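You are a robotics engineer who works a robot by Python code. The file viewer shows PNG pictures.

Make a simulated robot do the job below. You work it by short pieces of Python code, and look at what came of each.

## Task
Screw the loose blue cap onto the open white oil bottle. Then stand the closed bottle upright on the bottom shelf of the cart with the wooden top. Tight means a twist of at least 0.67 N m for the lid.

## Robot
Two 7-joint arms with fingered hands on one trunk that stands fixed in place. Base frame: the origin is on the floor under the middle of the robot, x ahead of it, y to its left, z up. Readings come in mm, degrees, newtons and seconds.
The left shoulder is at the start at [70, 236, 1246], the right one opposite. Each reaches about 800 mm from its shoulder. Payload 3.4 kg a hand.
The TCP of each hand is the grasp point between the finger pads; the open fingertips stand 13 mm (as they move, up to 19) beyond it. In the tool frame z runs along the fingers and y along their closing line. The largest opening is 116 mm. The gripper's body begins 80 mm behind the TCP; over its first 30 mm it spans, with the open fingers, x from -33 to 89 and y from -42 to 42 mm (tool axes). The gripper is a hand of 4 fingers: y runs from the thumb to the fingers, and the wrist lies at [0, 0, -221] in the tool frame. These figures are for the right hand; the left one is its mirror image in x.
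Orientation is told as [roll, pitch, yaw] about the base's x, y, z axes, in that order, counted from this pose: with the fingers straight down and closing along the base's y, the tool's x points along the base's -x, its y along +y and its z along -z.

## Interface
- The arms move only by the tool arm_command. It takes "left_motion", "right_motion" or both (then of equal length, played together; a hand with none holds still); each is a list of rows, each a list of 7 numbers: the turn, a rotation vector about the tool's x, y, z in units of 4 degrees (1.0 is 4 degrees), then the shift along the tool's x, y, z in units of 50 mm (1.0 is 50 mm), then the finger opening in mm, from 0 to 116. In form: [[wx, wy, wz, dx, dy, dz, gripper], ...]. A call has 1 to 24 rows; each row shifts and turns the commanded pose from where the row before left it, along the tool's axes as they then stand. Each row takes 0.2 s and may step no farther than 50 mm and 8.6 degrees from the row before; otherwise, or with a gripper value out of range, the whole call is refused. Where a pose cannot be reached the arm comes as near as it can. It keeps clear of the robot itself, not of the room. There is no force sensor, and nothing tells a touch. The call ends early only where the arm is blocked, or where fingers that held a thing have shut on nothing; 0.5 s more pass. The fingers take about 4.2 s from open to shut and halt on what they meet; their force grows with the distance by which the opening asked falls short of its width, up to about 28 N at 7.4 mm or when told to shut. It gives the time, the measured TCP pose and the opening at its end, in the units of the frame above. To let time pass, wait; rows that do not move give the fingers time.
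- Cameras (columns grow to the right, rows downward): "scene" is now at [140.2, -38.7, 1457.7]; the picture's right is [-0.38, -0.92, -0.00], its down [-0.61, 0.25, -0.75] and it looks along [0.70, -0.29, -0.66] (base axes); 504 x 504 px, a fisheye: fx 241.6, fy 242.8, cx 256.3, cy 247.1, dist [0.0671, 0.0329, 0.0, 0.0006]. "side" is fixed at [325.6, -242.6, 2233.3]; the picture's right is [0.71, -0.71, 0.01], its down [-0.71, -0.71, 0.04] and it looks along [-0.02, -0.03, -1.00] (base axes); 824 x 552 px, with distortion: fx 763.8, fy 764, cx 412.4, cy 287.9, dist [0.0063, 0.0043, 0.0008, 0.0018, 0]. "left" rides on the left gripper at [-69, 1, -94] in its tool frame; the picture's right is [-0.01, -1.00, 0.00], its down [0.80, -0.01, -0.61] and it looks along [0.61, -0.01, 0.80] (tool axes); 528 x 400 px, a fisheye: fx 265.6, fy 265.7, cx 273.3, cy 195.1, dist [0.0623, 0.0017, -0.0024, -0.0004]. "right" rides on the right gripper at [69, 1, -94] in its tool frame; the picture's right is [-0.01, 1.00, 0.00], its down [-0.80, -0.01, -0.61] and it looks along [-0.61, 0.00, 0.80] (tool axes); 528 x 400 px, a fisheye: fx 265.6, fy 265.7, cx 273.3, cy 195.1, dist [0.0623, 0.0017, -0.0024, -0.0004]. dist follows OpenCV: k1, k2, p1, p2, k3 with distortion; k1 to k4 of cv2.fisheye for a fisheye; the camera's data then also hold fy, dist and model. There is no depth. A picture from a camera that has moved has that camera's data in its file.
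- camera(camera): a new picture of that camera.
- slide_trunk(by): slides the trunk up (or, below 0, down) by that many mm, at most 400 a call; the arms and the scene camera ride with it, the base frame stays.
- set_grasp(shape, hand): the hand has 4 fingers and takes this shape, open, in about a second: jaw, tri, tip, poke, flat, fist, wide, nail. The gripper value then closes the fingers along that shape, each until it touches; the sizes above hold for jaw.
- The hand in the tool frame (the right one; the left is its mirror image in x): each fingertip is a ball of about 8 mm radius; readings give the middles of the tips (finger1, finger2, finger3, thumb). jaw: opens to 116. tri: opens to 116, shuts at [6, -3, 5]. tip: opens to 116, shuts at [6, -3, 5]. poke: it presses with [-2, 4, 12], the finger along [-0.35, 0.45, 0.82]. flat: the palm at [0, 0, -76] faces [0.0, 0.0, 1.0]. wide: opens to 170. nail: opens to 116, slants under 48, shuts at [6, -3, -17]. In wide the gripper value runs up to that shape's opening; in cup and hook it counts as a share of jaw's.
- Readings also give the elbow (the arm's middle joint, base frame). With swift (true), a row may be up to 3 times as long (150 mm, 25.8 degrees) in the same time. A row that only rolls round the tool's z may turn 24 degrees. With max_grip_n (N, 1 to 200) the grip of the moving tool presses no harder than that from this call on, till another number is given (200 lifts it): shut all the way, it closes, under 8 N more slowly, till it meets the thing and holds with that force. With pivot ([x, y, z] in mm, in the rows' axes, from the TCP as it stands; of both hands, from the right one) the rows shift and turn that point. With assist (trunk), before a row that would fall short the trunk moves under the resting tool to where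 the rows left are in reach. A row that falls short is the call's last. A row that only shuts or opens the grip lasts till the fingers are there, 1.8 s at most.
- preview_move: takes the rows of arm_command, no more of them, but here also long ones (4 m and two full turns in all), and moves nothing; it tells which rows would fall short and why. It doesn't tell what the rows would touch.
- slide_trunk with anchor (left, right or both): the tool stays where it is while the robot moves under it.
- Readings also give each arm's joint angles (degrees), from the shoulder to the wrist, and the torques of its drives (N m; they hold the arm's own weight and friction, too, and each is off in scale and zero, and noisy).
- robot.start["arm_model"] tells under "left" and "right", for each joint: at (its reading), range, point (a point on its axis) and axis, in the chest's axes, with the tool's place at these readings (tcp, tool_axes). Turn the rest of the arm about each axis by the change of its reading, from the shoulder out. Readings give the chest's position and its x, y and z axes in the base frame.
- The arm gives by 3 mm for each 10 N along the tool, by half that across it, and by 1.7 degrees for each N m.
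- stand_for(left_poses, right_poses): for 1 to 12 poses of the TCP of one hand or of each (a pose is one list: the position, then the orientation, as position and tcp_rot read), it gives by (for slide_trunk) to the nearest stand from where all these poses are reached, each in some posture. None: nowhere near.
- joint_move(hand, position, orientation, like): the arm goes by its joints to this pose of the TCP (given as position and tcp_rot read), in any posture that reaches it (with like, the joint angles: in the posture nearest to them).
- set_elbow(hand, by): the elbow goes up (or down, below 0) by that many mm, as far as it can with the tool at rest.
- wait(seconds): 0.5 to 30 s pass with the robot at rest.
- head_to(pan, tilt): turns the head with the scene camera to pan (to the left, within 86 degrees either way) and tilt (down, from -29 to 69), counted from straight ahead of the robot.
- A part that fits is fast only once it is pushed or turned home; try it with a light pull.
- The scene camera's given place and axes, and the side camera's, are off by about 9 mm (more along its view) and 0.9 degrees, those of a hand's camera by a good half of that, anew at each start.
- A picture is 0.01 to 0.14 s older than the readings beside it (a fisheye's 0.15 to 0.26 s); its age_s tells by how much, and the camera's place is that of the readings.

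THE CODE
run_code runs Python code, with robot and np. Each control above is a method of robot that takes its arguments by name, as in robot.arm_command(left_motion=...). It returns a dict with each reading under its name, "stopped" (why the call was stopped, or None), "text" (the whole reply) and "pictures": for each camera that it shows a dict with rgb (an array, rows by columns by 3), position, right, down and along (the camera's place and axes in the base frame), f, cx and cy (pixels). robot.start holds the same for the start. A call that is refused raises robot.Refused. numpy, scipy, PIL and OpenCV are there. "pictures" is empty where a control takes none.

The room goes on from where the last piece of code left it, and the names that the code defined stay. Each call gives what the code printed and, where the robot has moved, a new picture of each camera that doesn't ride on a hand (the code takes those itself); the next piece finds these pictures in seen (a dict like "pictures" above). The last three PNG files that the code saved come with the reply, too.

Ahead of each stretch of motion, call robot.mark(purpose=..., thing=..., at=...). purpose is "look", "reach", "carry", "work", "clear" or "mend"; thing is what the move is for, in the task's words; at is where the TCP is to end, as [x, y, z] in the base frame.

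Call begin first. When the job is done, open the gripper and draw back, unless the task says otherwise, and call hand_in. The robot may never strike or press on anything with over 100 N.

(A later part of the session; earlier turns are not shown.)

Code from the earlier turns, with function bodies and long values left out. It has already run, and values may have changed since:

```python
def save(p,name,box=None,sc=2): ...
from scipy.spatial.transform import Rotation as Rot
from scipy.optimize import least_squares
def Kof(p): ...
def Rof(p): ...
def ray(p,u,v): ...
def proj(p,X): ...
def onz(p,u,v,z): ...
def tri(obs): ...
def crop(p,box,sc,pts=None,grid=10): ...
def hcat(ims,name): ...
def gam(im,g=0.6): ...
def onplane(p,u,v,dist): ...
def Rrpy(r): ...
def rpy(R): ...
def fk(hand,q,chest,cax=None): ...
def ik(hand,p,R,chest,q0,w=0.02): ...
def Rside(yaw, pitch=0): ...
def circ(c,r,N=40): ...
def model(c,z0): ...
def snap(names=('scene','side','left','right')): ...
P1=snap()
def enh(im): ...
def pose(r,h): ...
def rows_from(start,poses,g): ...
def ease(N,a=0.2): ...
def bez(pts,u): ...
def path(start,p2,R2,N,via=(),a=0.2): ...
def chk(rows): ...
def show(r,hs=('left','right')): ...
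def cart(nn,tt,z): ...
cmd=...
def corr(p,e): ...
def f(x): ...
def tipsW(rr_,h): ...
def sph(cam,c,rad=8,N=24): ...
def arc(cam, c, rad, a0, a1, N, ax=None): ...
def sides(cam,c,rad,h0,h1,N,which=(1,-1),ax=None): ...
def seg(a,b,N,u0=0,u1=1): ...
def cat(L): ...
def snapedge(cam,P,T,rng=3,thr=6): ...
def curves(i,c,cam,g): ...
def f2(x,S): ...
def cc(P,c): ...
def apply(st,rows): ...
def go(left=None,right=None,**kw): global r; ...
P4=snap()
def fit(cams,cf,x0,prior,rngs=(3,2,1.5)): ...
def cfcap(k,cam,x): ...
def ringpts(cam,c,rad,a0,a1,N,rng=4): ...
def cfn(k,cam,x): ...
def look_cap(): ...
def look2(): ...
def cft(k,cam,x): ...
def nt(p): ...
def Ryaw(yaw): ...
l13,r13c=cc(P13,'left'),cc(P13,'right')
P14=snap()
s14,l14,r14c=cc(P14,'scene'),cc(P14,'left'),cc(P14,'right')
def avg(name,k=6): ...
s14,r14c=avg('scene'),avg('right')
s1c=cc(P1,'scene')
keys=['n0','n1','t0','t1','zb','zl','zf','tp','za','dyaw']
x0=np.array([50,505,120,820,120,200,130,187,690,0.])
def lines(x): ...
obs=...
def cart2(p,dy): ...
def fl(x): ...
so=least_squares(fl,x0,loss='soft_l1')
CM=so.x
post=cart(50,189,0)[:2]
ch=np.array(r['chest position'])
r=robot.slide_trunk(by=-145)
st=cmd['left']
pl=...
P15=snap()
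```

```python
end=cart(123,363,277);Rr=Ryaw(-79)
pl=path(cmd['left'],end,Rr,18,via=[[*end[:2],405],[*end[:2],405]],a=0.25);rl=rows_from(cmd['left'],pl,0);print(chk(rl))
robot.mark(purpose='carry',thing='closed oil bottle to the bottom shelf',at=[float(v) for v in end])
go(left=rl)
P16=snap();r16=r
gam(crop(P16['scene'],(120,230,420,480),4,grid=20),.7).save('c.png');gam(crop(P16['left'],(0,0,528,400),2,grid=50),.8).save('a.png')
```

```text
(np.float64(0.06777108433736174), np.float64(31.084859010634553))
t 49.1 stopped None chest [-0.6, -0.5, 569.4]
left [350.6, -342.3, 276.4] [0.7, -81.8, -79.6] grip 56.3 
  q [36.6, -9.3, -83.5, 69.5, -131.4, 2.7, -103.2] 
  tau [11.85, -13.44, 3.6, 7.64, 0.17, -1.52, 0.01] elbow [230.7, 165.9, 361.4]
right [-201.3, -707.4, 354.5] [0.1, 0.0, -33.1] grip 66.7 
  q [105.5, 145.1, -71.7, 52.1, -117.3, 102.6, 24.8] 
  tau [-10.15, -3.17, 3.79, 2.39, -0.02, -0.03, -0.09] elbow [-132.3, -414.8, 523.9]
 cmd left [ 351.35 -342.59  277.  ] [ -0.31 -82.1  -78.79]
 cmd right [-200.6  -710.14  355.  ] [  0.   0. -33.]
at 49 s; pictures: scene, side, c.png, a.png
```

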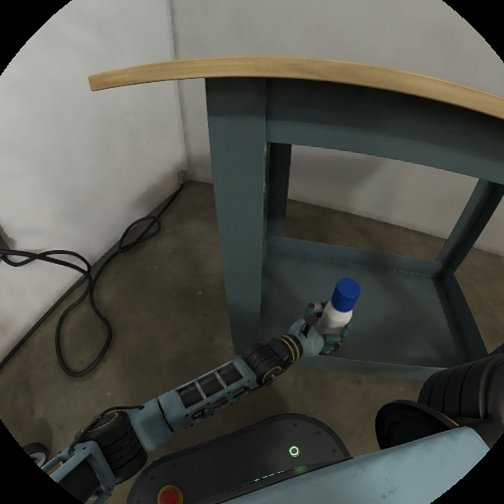

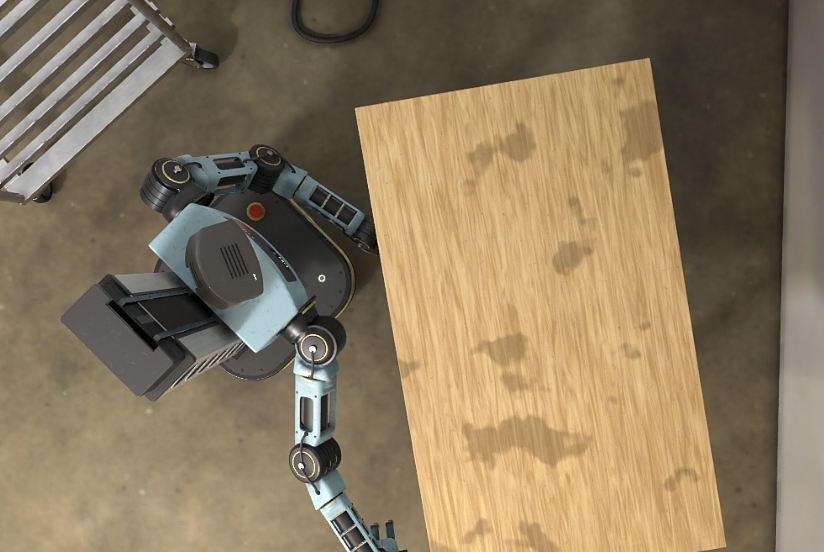

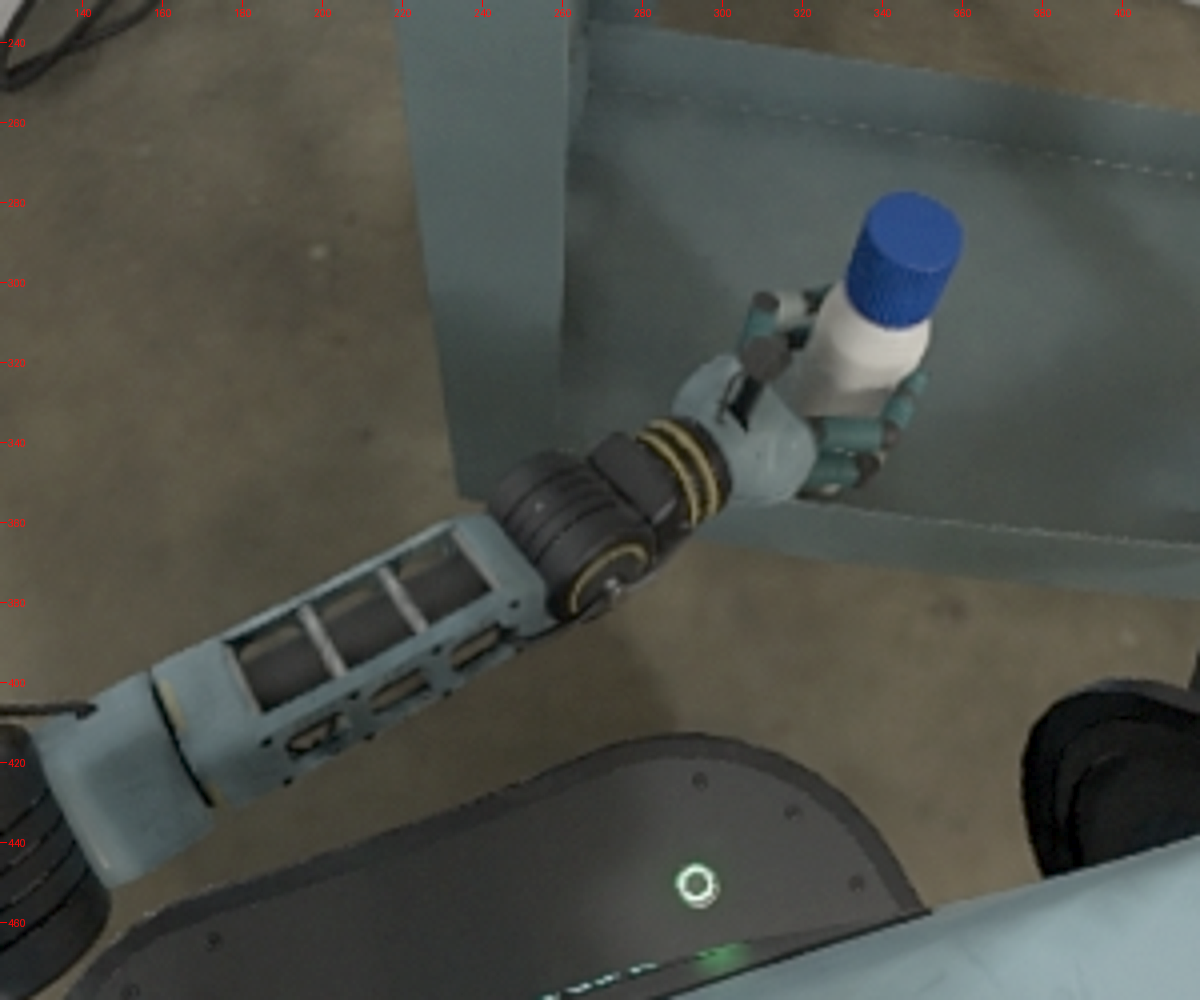

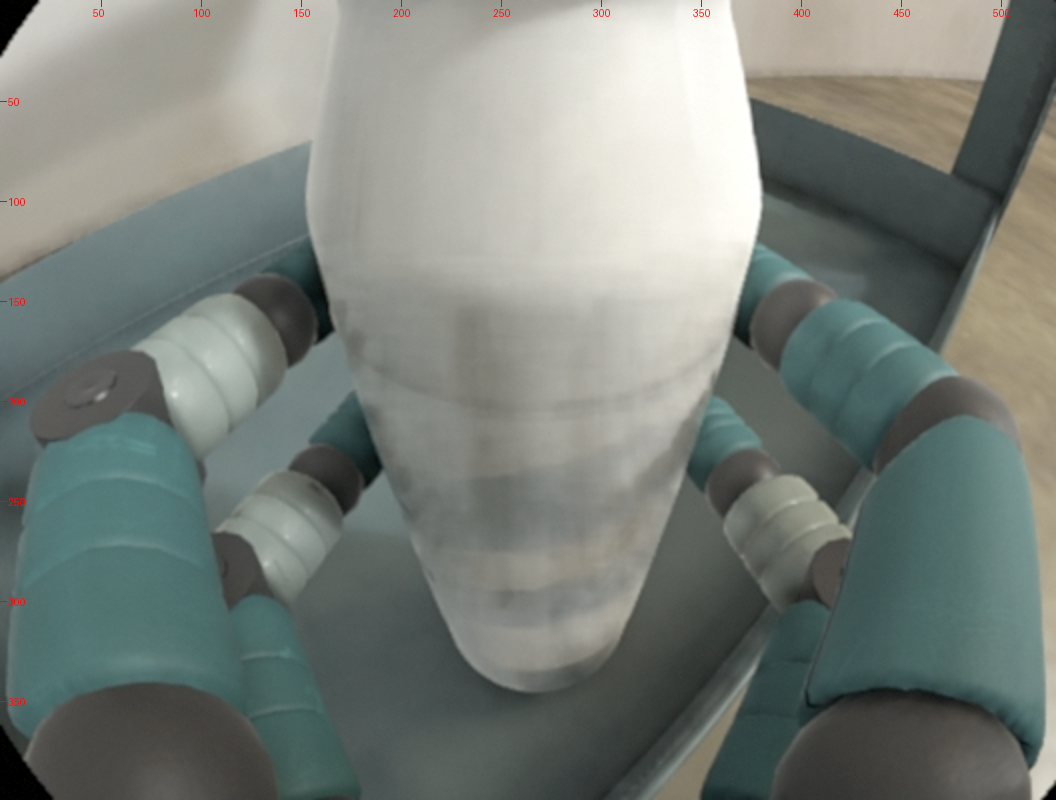

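```python
robot.mark(purpose='carry',thing='closed oil bottle onto the bottom shelf',at=[351,-343,259])
def down(d,N): go(left=rows_from(cmd['left'],path(cmd['left'],cmd['left'][0]-[0,0,d],cmd['left'][1],N,a=0),0))
down(16,5)
for i in range(3):
    if r['left_joint torques'][5]>-0.8 or r['stopped']: break
    down(2.5,1)
P17=snap();r17=r
hcat([gam(crop(P17['scene'],(230,250,400,400),5,grid=20),.7),gam(crop(P17['left'],(0,0,528,400),2,grid=50),.8)],'a.png')
```

```text
t 50.5 stopped None chest [-0.6, -0.5, 569.4]
left [350.1, -342.3, 260.0] [0.9, -81.9, -79.7] grip 56.3 
  q [38.4, -9.9, -87.6, 65.8, -129.6, -1.8, -101.8] 
  tau [12.12, -13.57, 3.79, 7.25, 0.17, -1.59, 0.02] elbow [235.2, 163.3, 362.8]
right [-201.3, -707.4, 354.5] [0.1, 0.0, -33.1] grip 66.7 
  q [105.5, 145.1, -71.7, 52.1, -117.3, 102.6, 24.8] 
  tau [-10.19, -3.42, 3.82, 2.29, 0.03, -0.02, -0.04] elbow [-132.3, -414.8, 523.9]
 cmd left [ 351.35 -342.59  261.  ] [ -0.31 -82.1  -78.79]
 cmd right [-200.6  -710.14  355.  ] [  0.   0. -33.]
t 51.0 stopped None chest [-0.6, -0.5, 569.4]
left [350.5, -341.3, 257.2] [0.7, -81.8, -79.6] grip 56.3 
  q [38.7, -10.1, -88.2, 65.2, -129.4, -2.4, -101.5] 
  tau [12.25, -13.45, 3.8, 6.57, 0.13, -1.61, 0.08] elbow [238.0, 159.9, 367.4]
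right [-201.3, -707.4, 354.5] [0.1, 0.0, -33.1] grip 66.7 
  q [105.5, 145.1, -71.7, 52.1, -117.3, 102.6, 24.8] 
  tau [-10.27, -3.15, 3.48, 2.58, 0.0, 0.01, -0.05] elbow [-132.3, -414.8, 523.9]
 cmd left [ 351.35 -342.59  258.5 ] [ -0.31 -82.1  -78.79]
 cmd right [-200.6  -710.14  355.  ] [  0.   0. -33.]
t 51.4 stopped None chest [-0.7, -0.3, 569.5]
left [349.6, -343.1, 256.2] [0.9, -81.9, -79.7] grip 56.3 
  q [39.0, -10.3, -88.7, 64.7, -129.2, -3.0, -101.2] 
  tau [11.04, -11.69, 3.17, 5.48, 0.13, -0.95, 0.09] elbow [234.2, 158.7, 367.8]
right [-201.3, -707.3, 354.7] [0.1, 0.0, -33.1] grip 66.7 
  q [105.5, 145.1, -71.7, 52.1, -117.3, 102.6, 24.8] 
  tau [-9.77, -3.25, 3.6, 2.27, -0.02, -0.1, -0.05] elbow [-132.3, -414.8, 523.9]
 cmd left [ 351.35 -342.59  256.  ] [ -0.31 -82.1  -78.79]
 cmd right [-200.6  -710.14  355.  ] [  0.   0. -33.]
t 52.0 stopped None chest [-1.0, -0.0, 569.6]
left [349.6, -343.1, 255.8] [0.8, -82.0, -79.9] grip 56.3 
  q [39.2, -10.4, -89.1, 64.3, -129.0, -3.5, -101.0] 
  tau [8.76, -7.69, 2.0, 3.28, 0.14, 0.23, 0.05] elbow [237.8, 156.8, 367.2]
right [-201.5, -707.2, 354.6] [0.1, 0.0, -33.1] grip 66.7 
  q [105.6, 145.1, -71.8, 52.0, -117.3, 102.6, 24.8] 
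  tau [-9.98, -3.68, 3.61, 2.17, -0.03, -0.08, -0.09] elbow [-133.9, -414.7, 523.6]
 cmd left [ 351.35 -342.59  253.5 ] [ -0.31 -82.1  -78.79]
 cmd right [-200.6  -710.14  355.  ] [  0.   0. -33.]
at 52 s; pictures: scene, side, a.png
```

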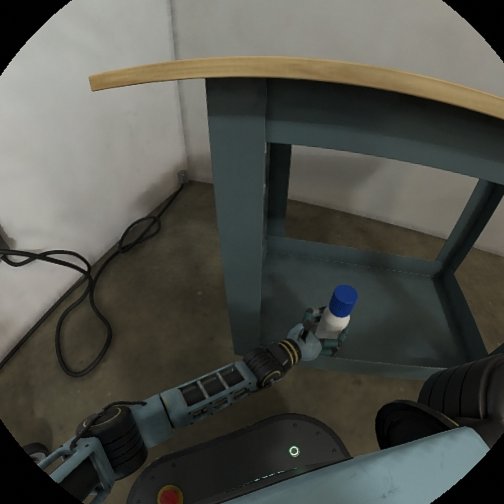

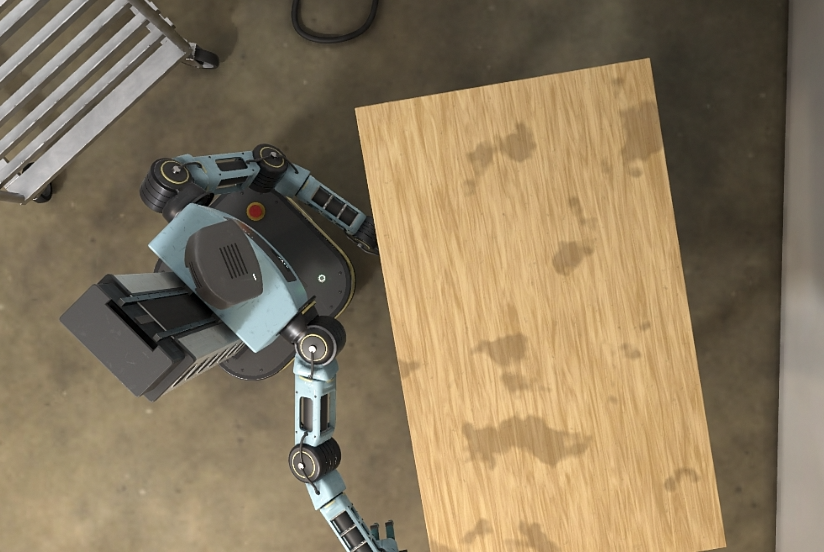

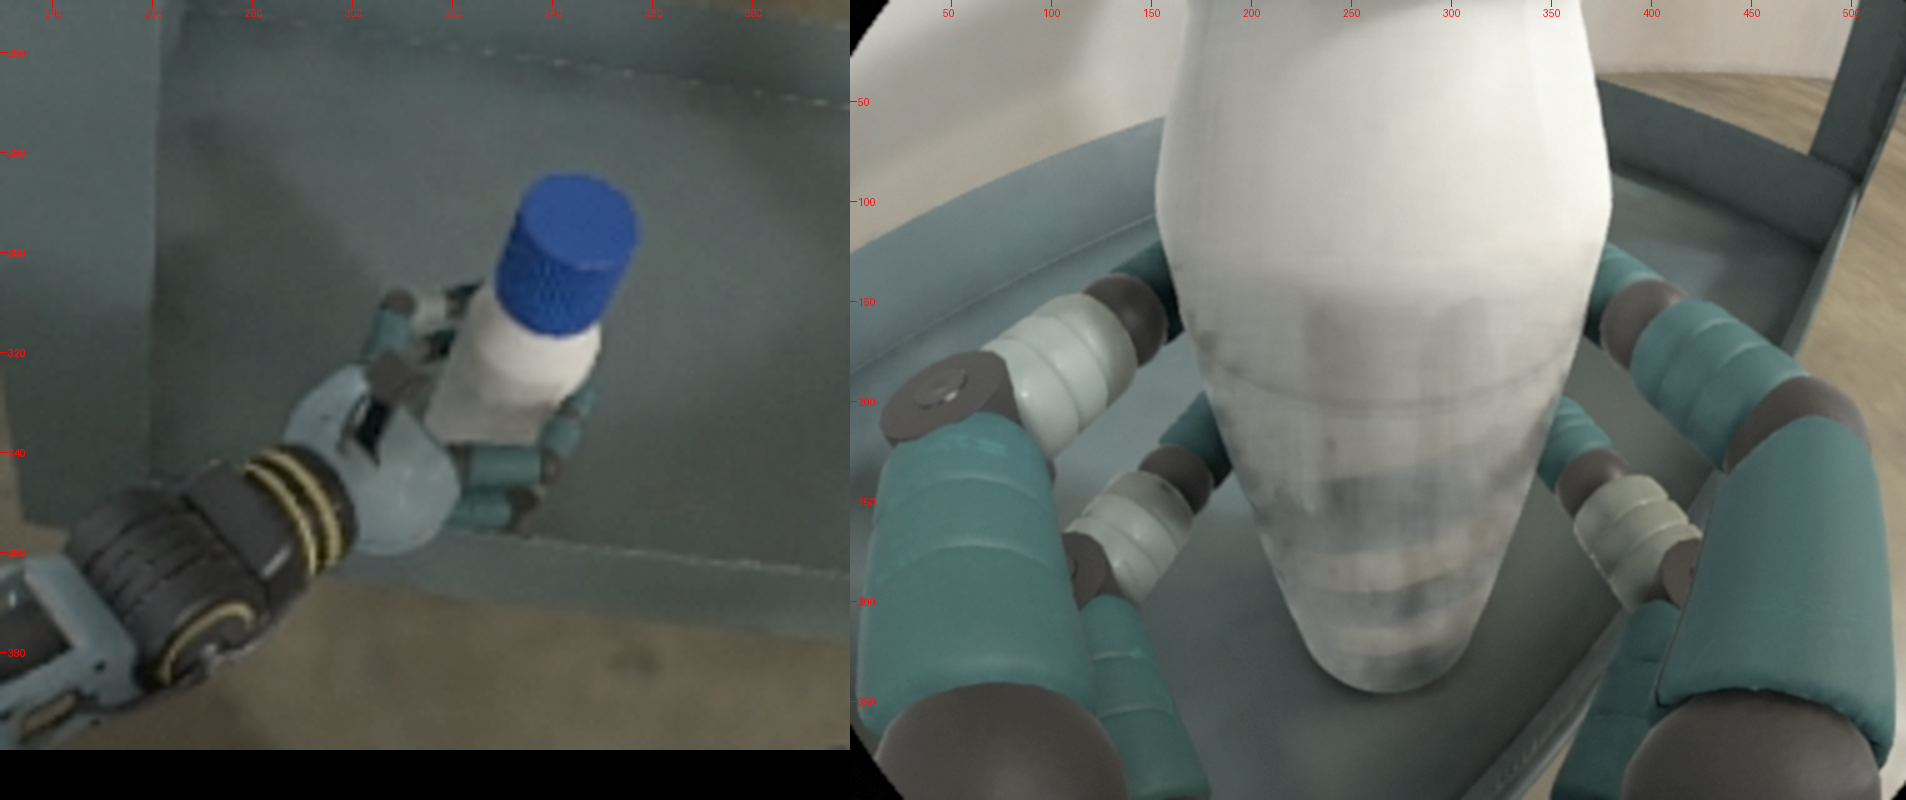

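```python
q=np.array(r['left_joint angles']);ch=np.array(r['chest position'])
p0,Rt,_=fk('left',q,ch);J=np.zeros((6,7))
for i in range(7):
    dq=np.zeros(7);dq[i]=.01;p1,R1,_=fk('left',q+dq,ch);J[:3,i]=(p1-p0)/1000/np.radians(.01);J[3:,i]=Rot.from_matrix(R1@Rt.T).as_rotvec()/np.radians(.01)
dt=np.array([12.18,-13.5,3.8,6.9,.15,-1.6,.05])-np.array(r['left_joint torques']);W=1/np.array([.35,.35,.25,.3,.06,.06,.06])
for nm,off in(('base centre',np.array([0,0,-124])),('base rear',np.array([-5,27,-124])),('hand on lip',Rt@[52,0,-105]),('knuckle on lip',Rt@[30,-60,-40])):
    o=off/1000;Jc=J[:3]+np.cross(J[3:].T,o).T
    F,res,*_=np.linalg.lstsq(Jc.T*W[:,None],dt*W,rcond=None);print(nm,F,res)
l17=avg('left');L=lines(CM)
M=np.vstack([seg(*[cart2(p,CM[-1]) for p in L[k]],40)[0] for k in('fl','bl','bf','rl')])
uv=proj(l17,M)
gam(crop(l17,(0,0,528,400),2.6,uv,grid=50),.8).save('a.png')
hcat([crop(p,(200,290,340,390),4,grid=0) for p in(P4['left'],P16['left'],l17)],'b.png')
```

```text
base centre [ 0.27 -4.1   6.21] [36.15]
base rear [ 0.32 -4.1   6.92] [29.67]
hand on lip [  2.33 -10.13   8.42] [47.86]
knuckle on lip [  3.98 -16.53   2.92] [137.8]
at 52 s; pictures: a.png, b.png
```

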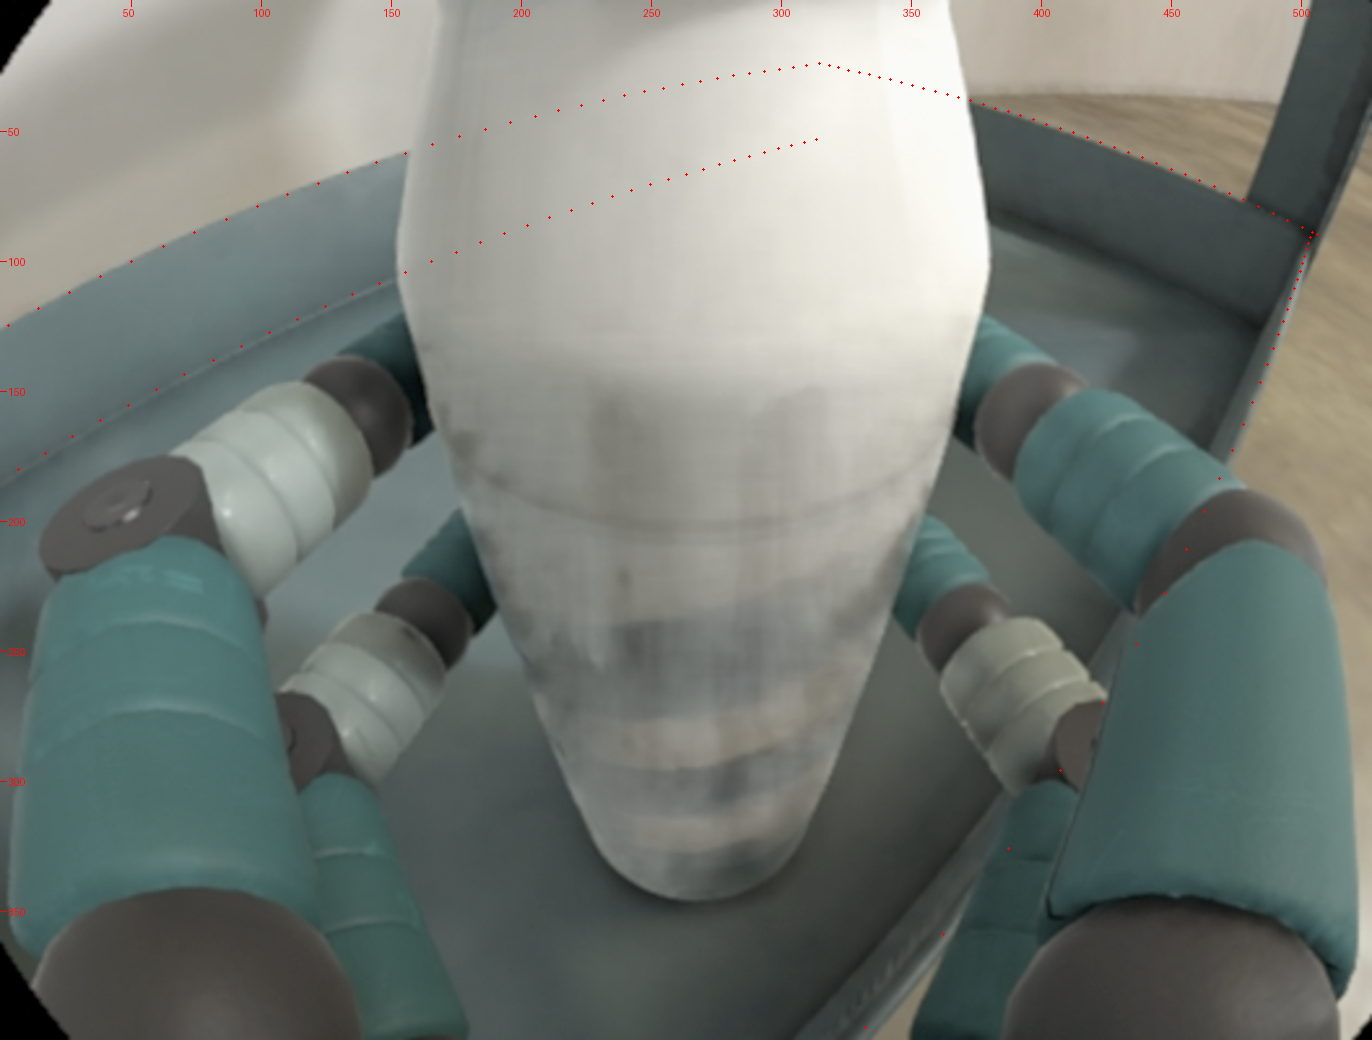

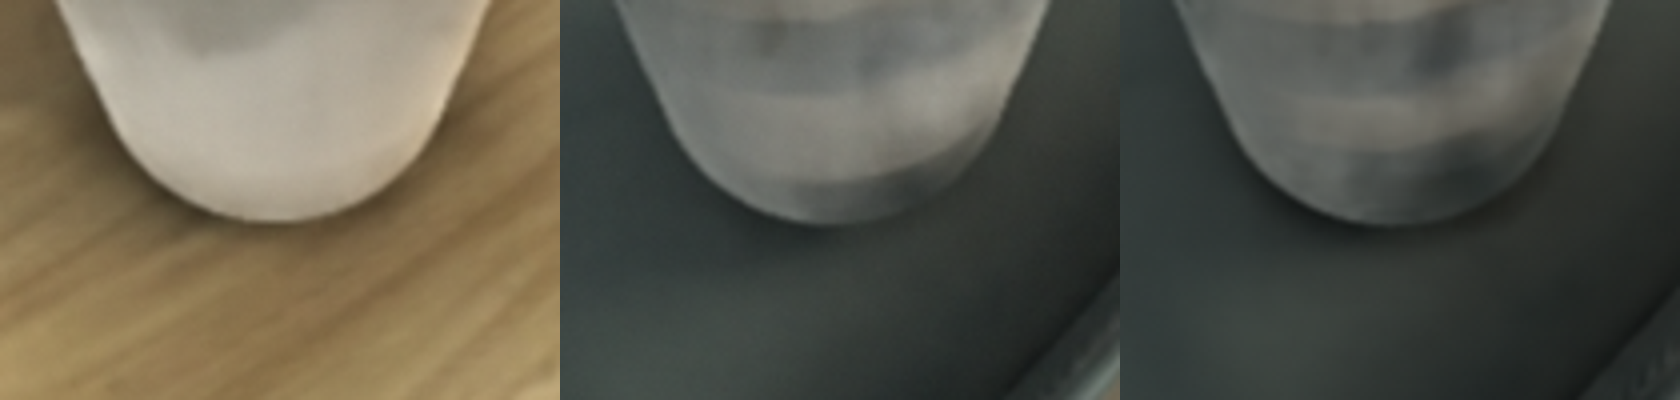

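```python
st=cmd['left'];Rr=st[1]
end=np.array([275,-195,365.])
st2=(st[0]+[0,0,1.5],Rr)
pl=path(st2,end,Rr,12,via=[st2[0]-Rr[:,2]*70+[0,0,20],st2[0]-Rr[:,2]*105+[0,0,60]],a=0.25)
for p,_ in pl:
    d=Rr.T@(p-st[0]);kn=p+Rr@[0,72,-38];w=p-Rr[:,2]*221;print(d,np.linalg.norm(kn[:2]-post).round(),nt(w))
rl=rows_from(st2,pl,92)
pv=robot.preview_move(left_motion=rows_from(st,[st2],0)+rl);print(pv['text'])
if 'every row is in reach' in pv['text']:
    robot.mark(purpose='clear',thing='closed oil bottle',at=[float(v) for v in end])
    go(left=rows_from(st,[st2],62)+[[0,0,0,0,0,0,92]]+rl)
    P18=snap();r18=r
    s18,l18=avg('scene'),avg('left')
    bc=pose(r17,'left')[0][:2]+Rr[:2,2]*2
    M=np.vstack([circ([*bc,132.5],33.4),circ([*bc,132.5+165],33.4),circ([*bc,132.5+250],26.8),circ([*bc,132.5+202],26.8)])
    hcat([gam(crop(s18,(280,270,380,380),7,grid=20),.7),gam(crop(s18,(280,270,380,380),7,proj(s18,M),grid=20),.7)],'a.png');gam(crop(l18,(0,0,528,400),2.4,proj(l18,M),grid=50),.8).save('b.png')
```

```text
[-3.45 -0.   -7.09] 130.0 [-38.47 205.66 288.26]
[ -7.83  -0.05 -20.64] 117.0 [-47.68 196.74 294.46]
[-15.25  -0.37 -39.83] 99.0 [-60.78 184.41 304.46]
[-23.63  -1.26 -58.01] 82.0 [-73.47 173.28 315.25]
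[-32.64  -3.01 -75.15] 66.0 [-85.96 163.55 326.53]
[-42.08  -5.92 -91.58] 52.0 [-98.7  155.17 338.15]
[ -51.76  -10.26 -107.6 ] 38.0 [-112.14  148.13  349.94]
[ -61.48  -16.33 -123.55] 29.0 [-126.73  142.38  361.76]
[ -71.04  -24.43 -139.73] 27.0 [-142.92  137.91  373.47]
[ -80.11  -34.65 -156.19] 37.0 [-160.82  134.72  384.71]
[ -85.82  -42.76 -167.51] 48.0 [-173.95  133.25  391.93]
[ -88.5   -47.14 -173.18] 54.0 [-180.76  132.72  395.38]
every row is in reach
left fingertips at the last pose, as now bent (base frame): [[311.0, -194.0, 382.0], [310.0, -189.0, 344.0], [238.0, -203.0, 344.0], [239.0, -208.0, 382.0]]
t 55.9 stopped None chest [-0.4, -1.9, 571.1]
left [272.1, -195.1, 364.4] [1.1, -81.8, -79.9] grip 92.7 
  q [12.4, 18.8, -66.3, 124.6, -149.6, 29.6, -99.7] 
  tau [5.85, -4.7, 1.36, 6.34, 0.29, -0.86, 0.07] elbow [138.7, 298.6, 313.1]
right [-201.4, -707.3, 354.5] [0.2, 0.0, -33.1] grip 66.7 
  q [105.6, 145.0, -71.8, 51.9, -117.3, 102.5, 24.8] 
  tau [-10.06, -3.16, 3.8, 2.53, -0.01, -0.06, -0.07] elbow [-133.9, -414.7, 523.6]
 cmd left [ 275. -195.  365.] [ -0.31 -82.1  -78.79]
 cmd right [-200.6  -710.14  355.  ] [  0.   0. -33.]
at 56 s; pictures: scene, side, a.png, b.png
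```

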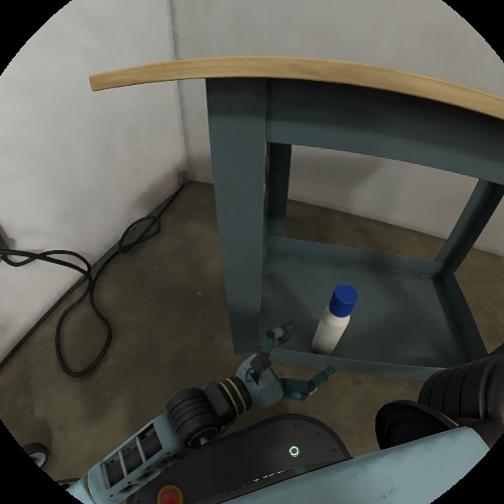

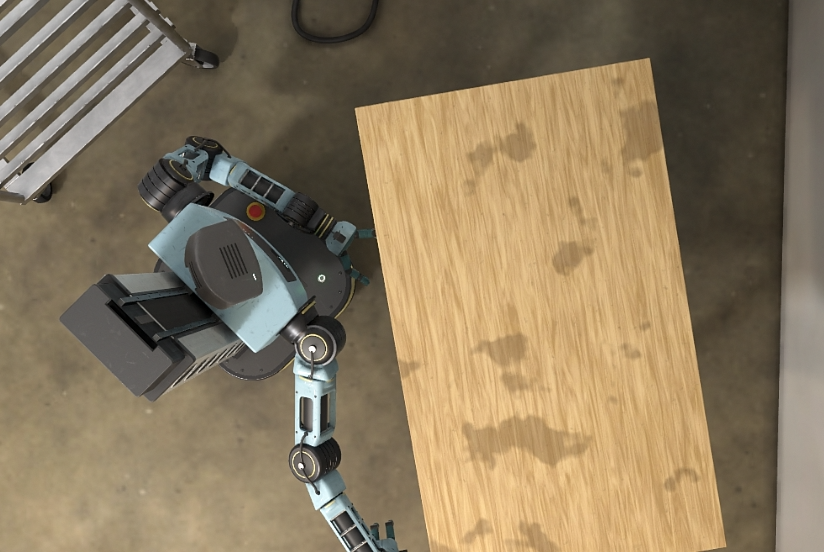

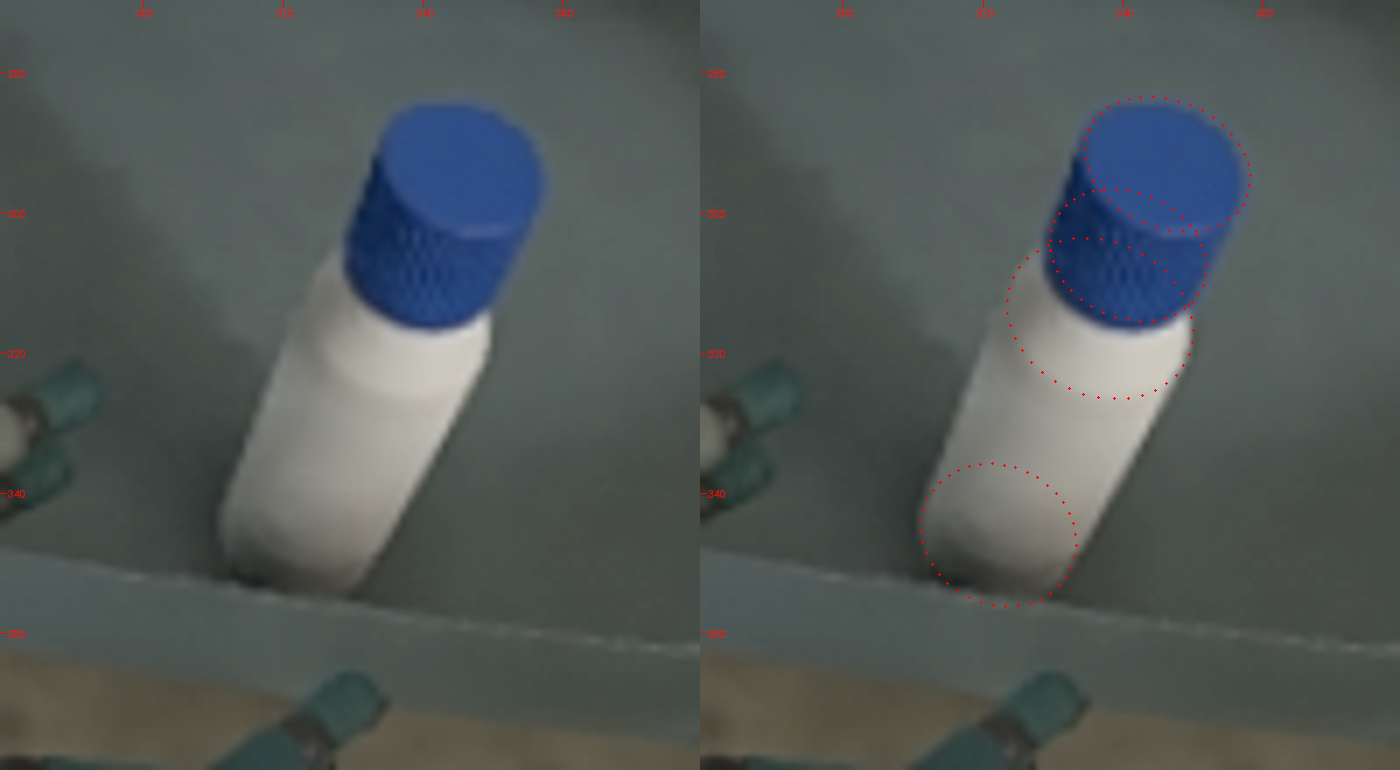

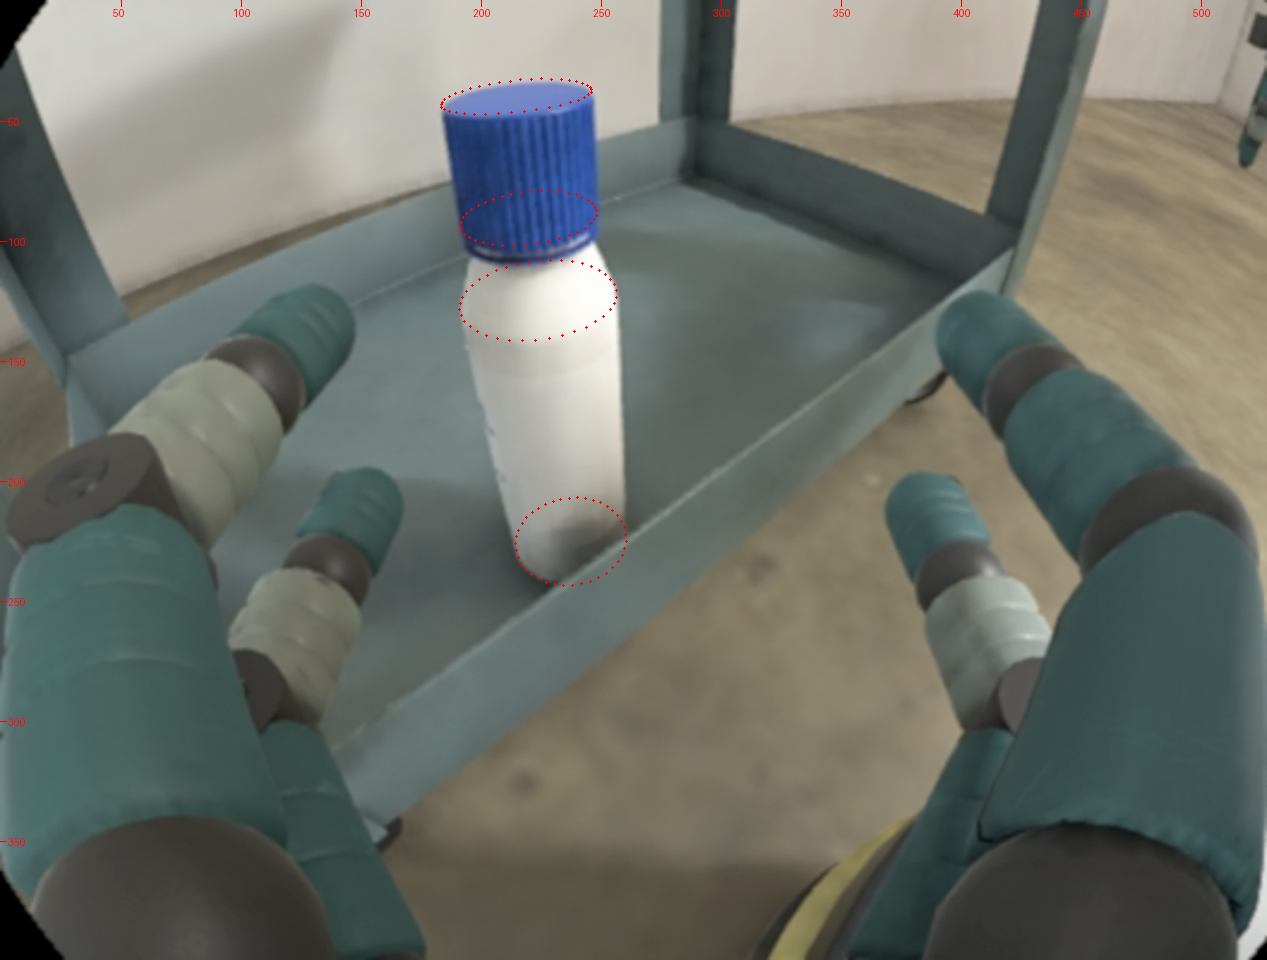

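Request:
hand_in()

```text
Handed in.
```

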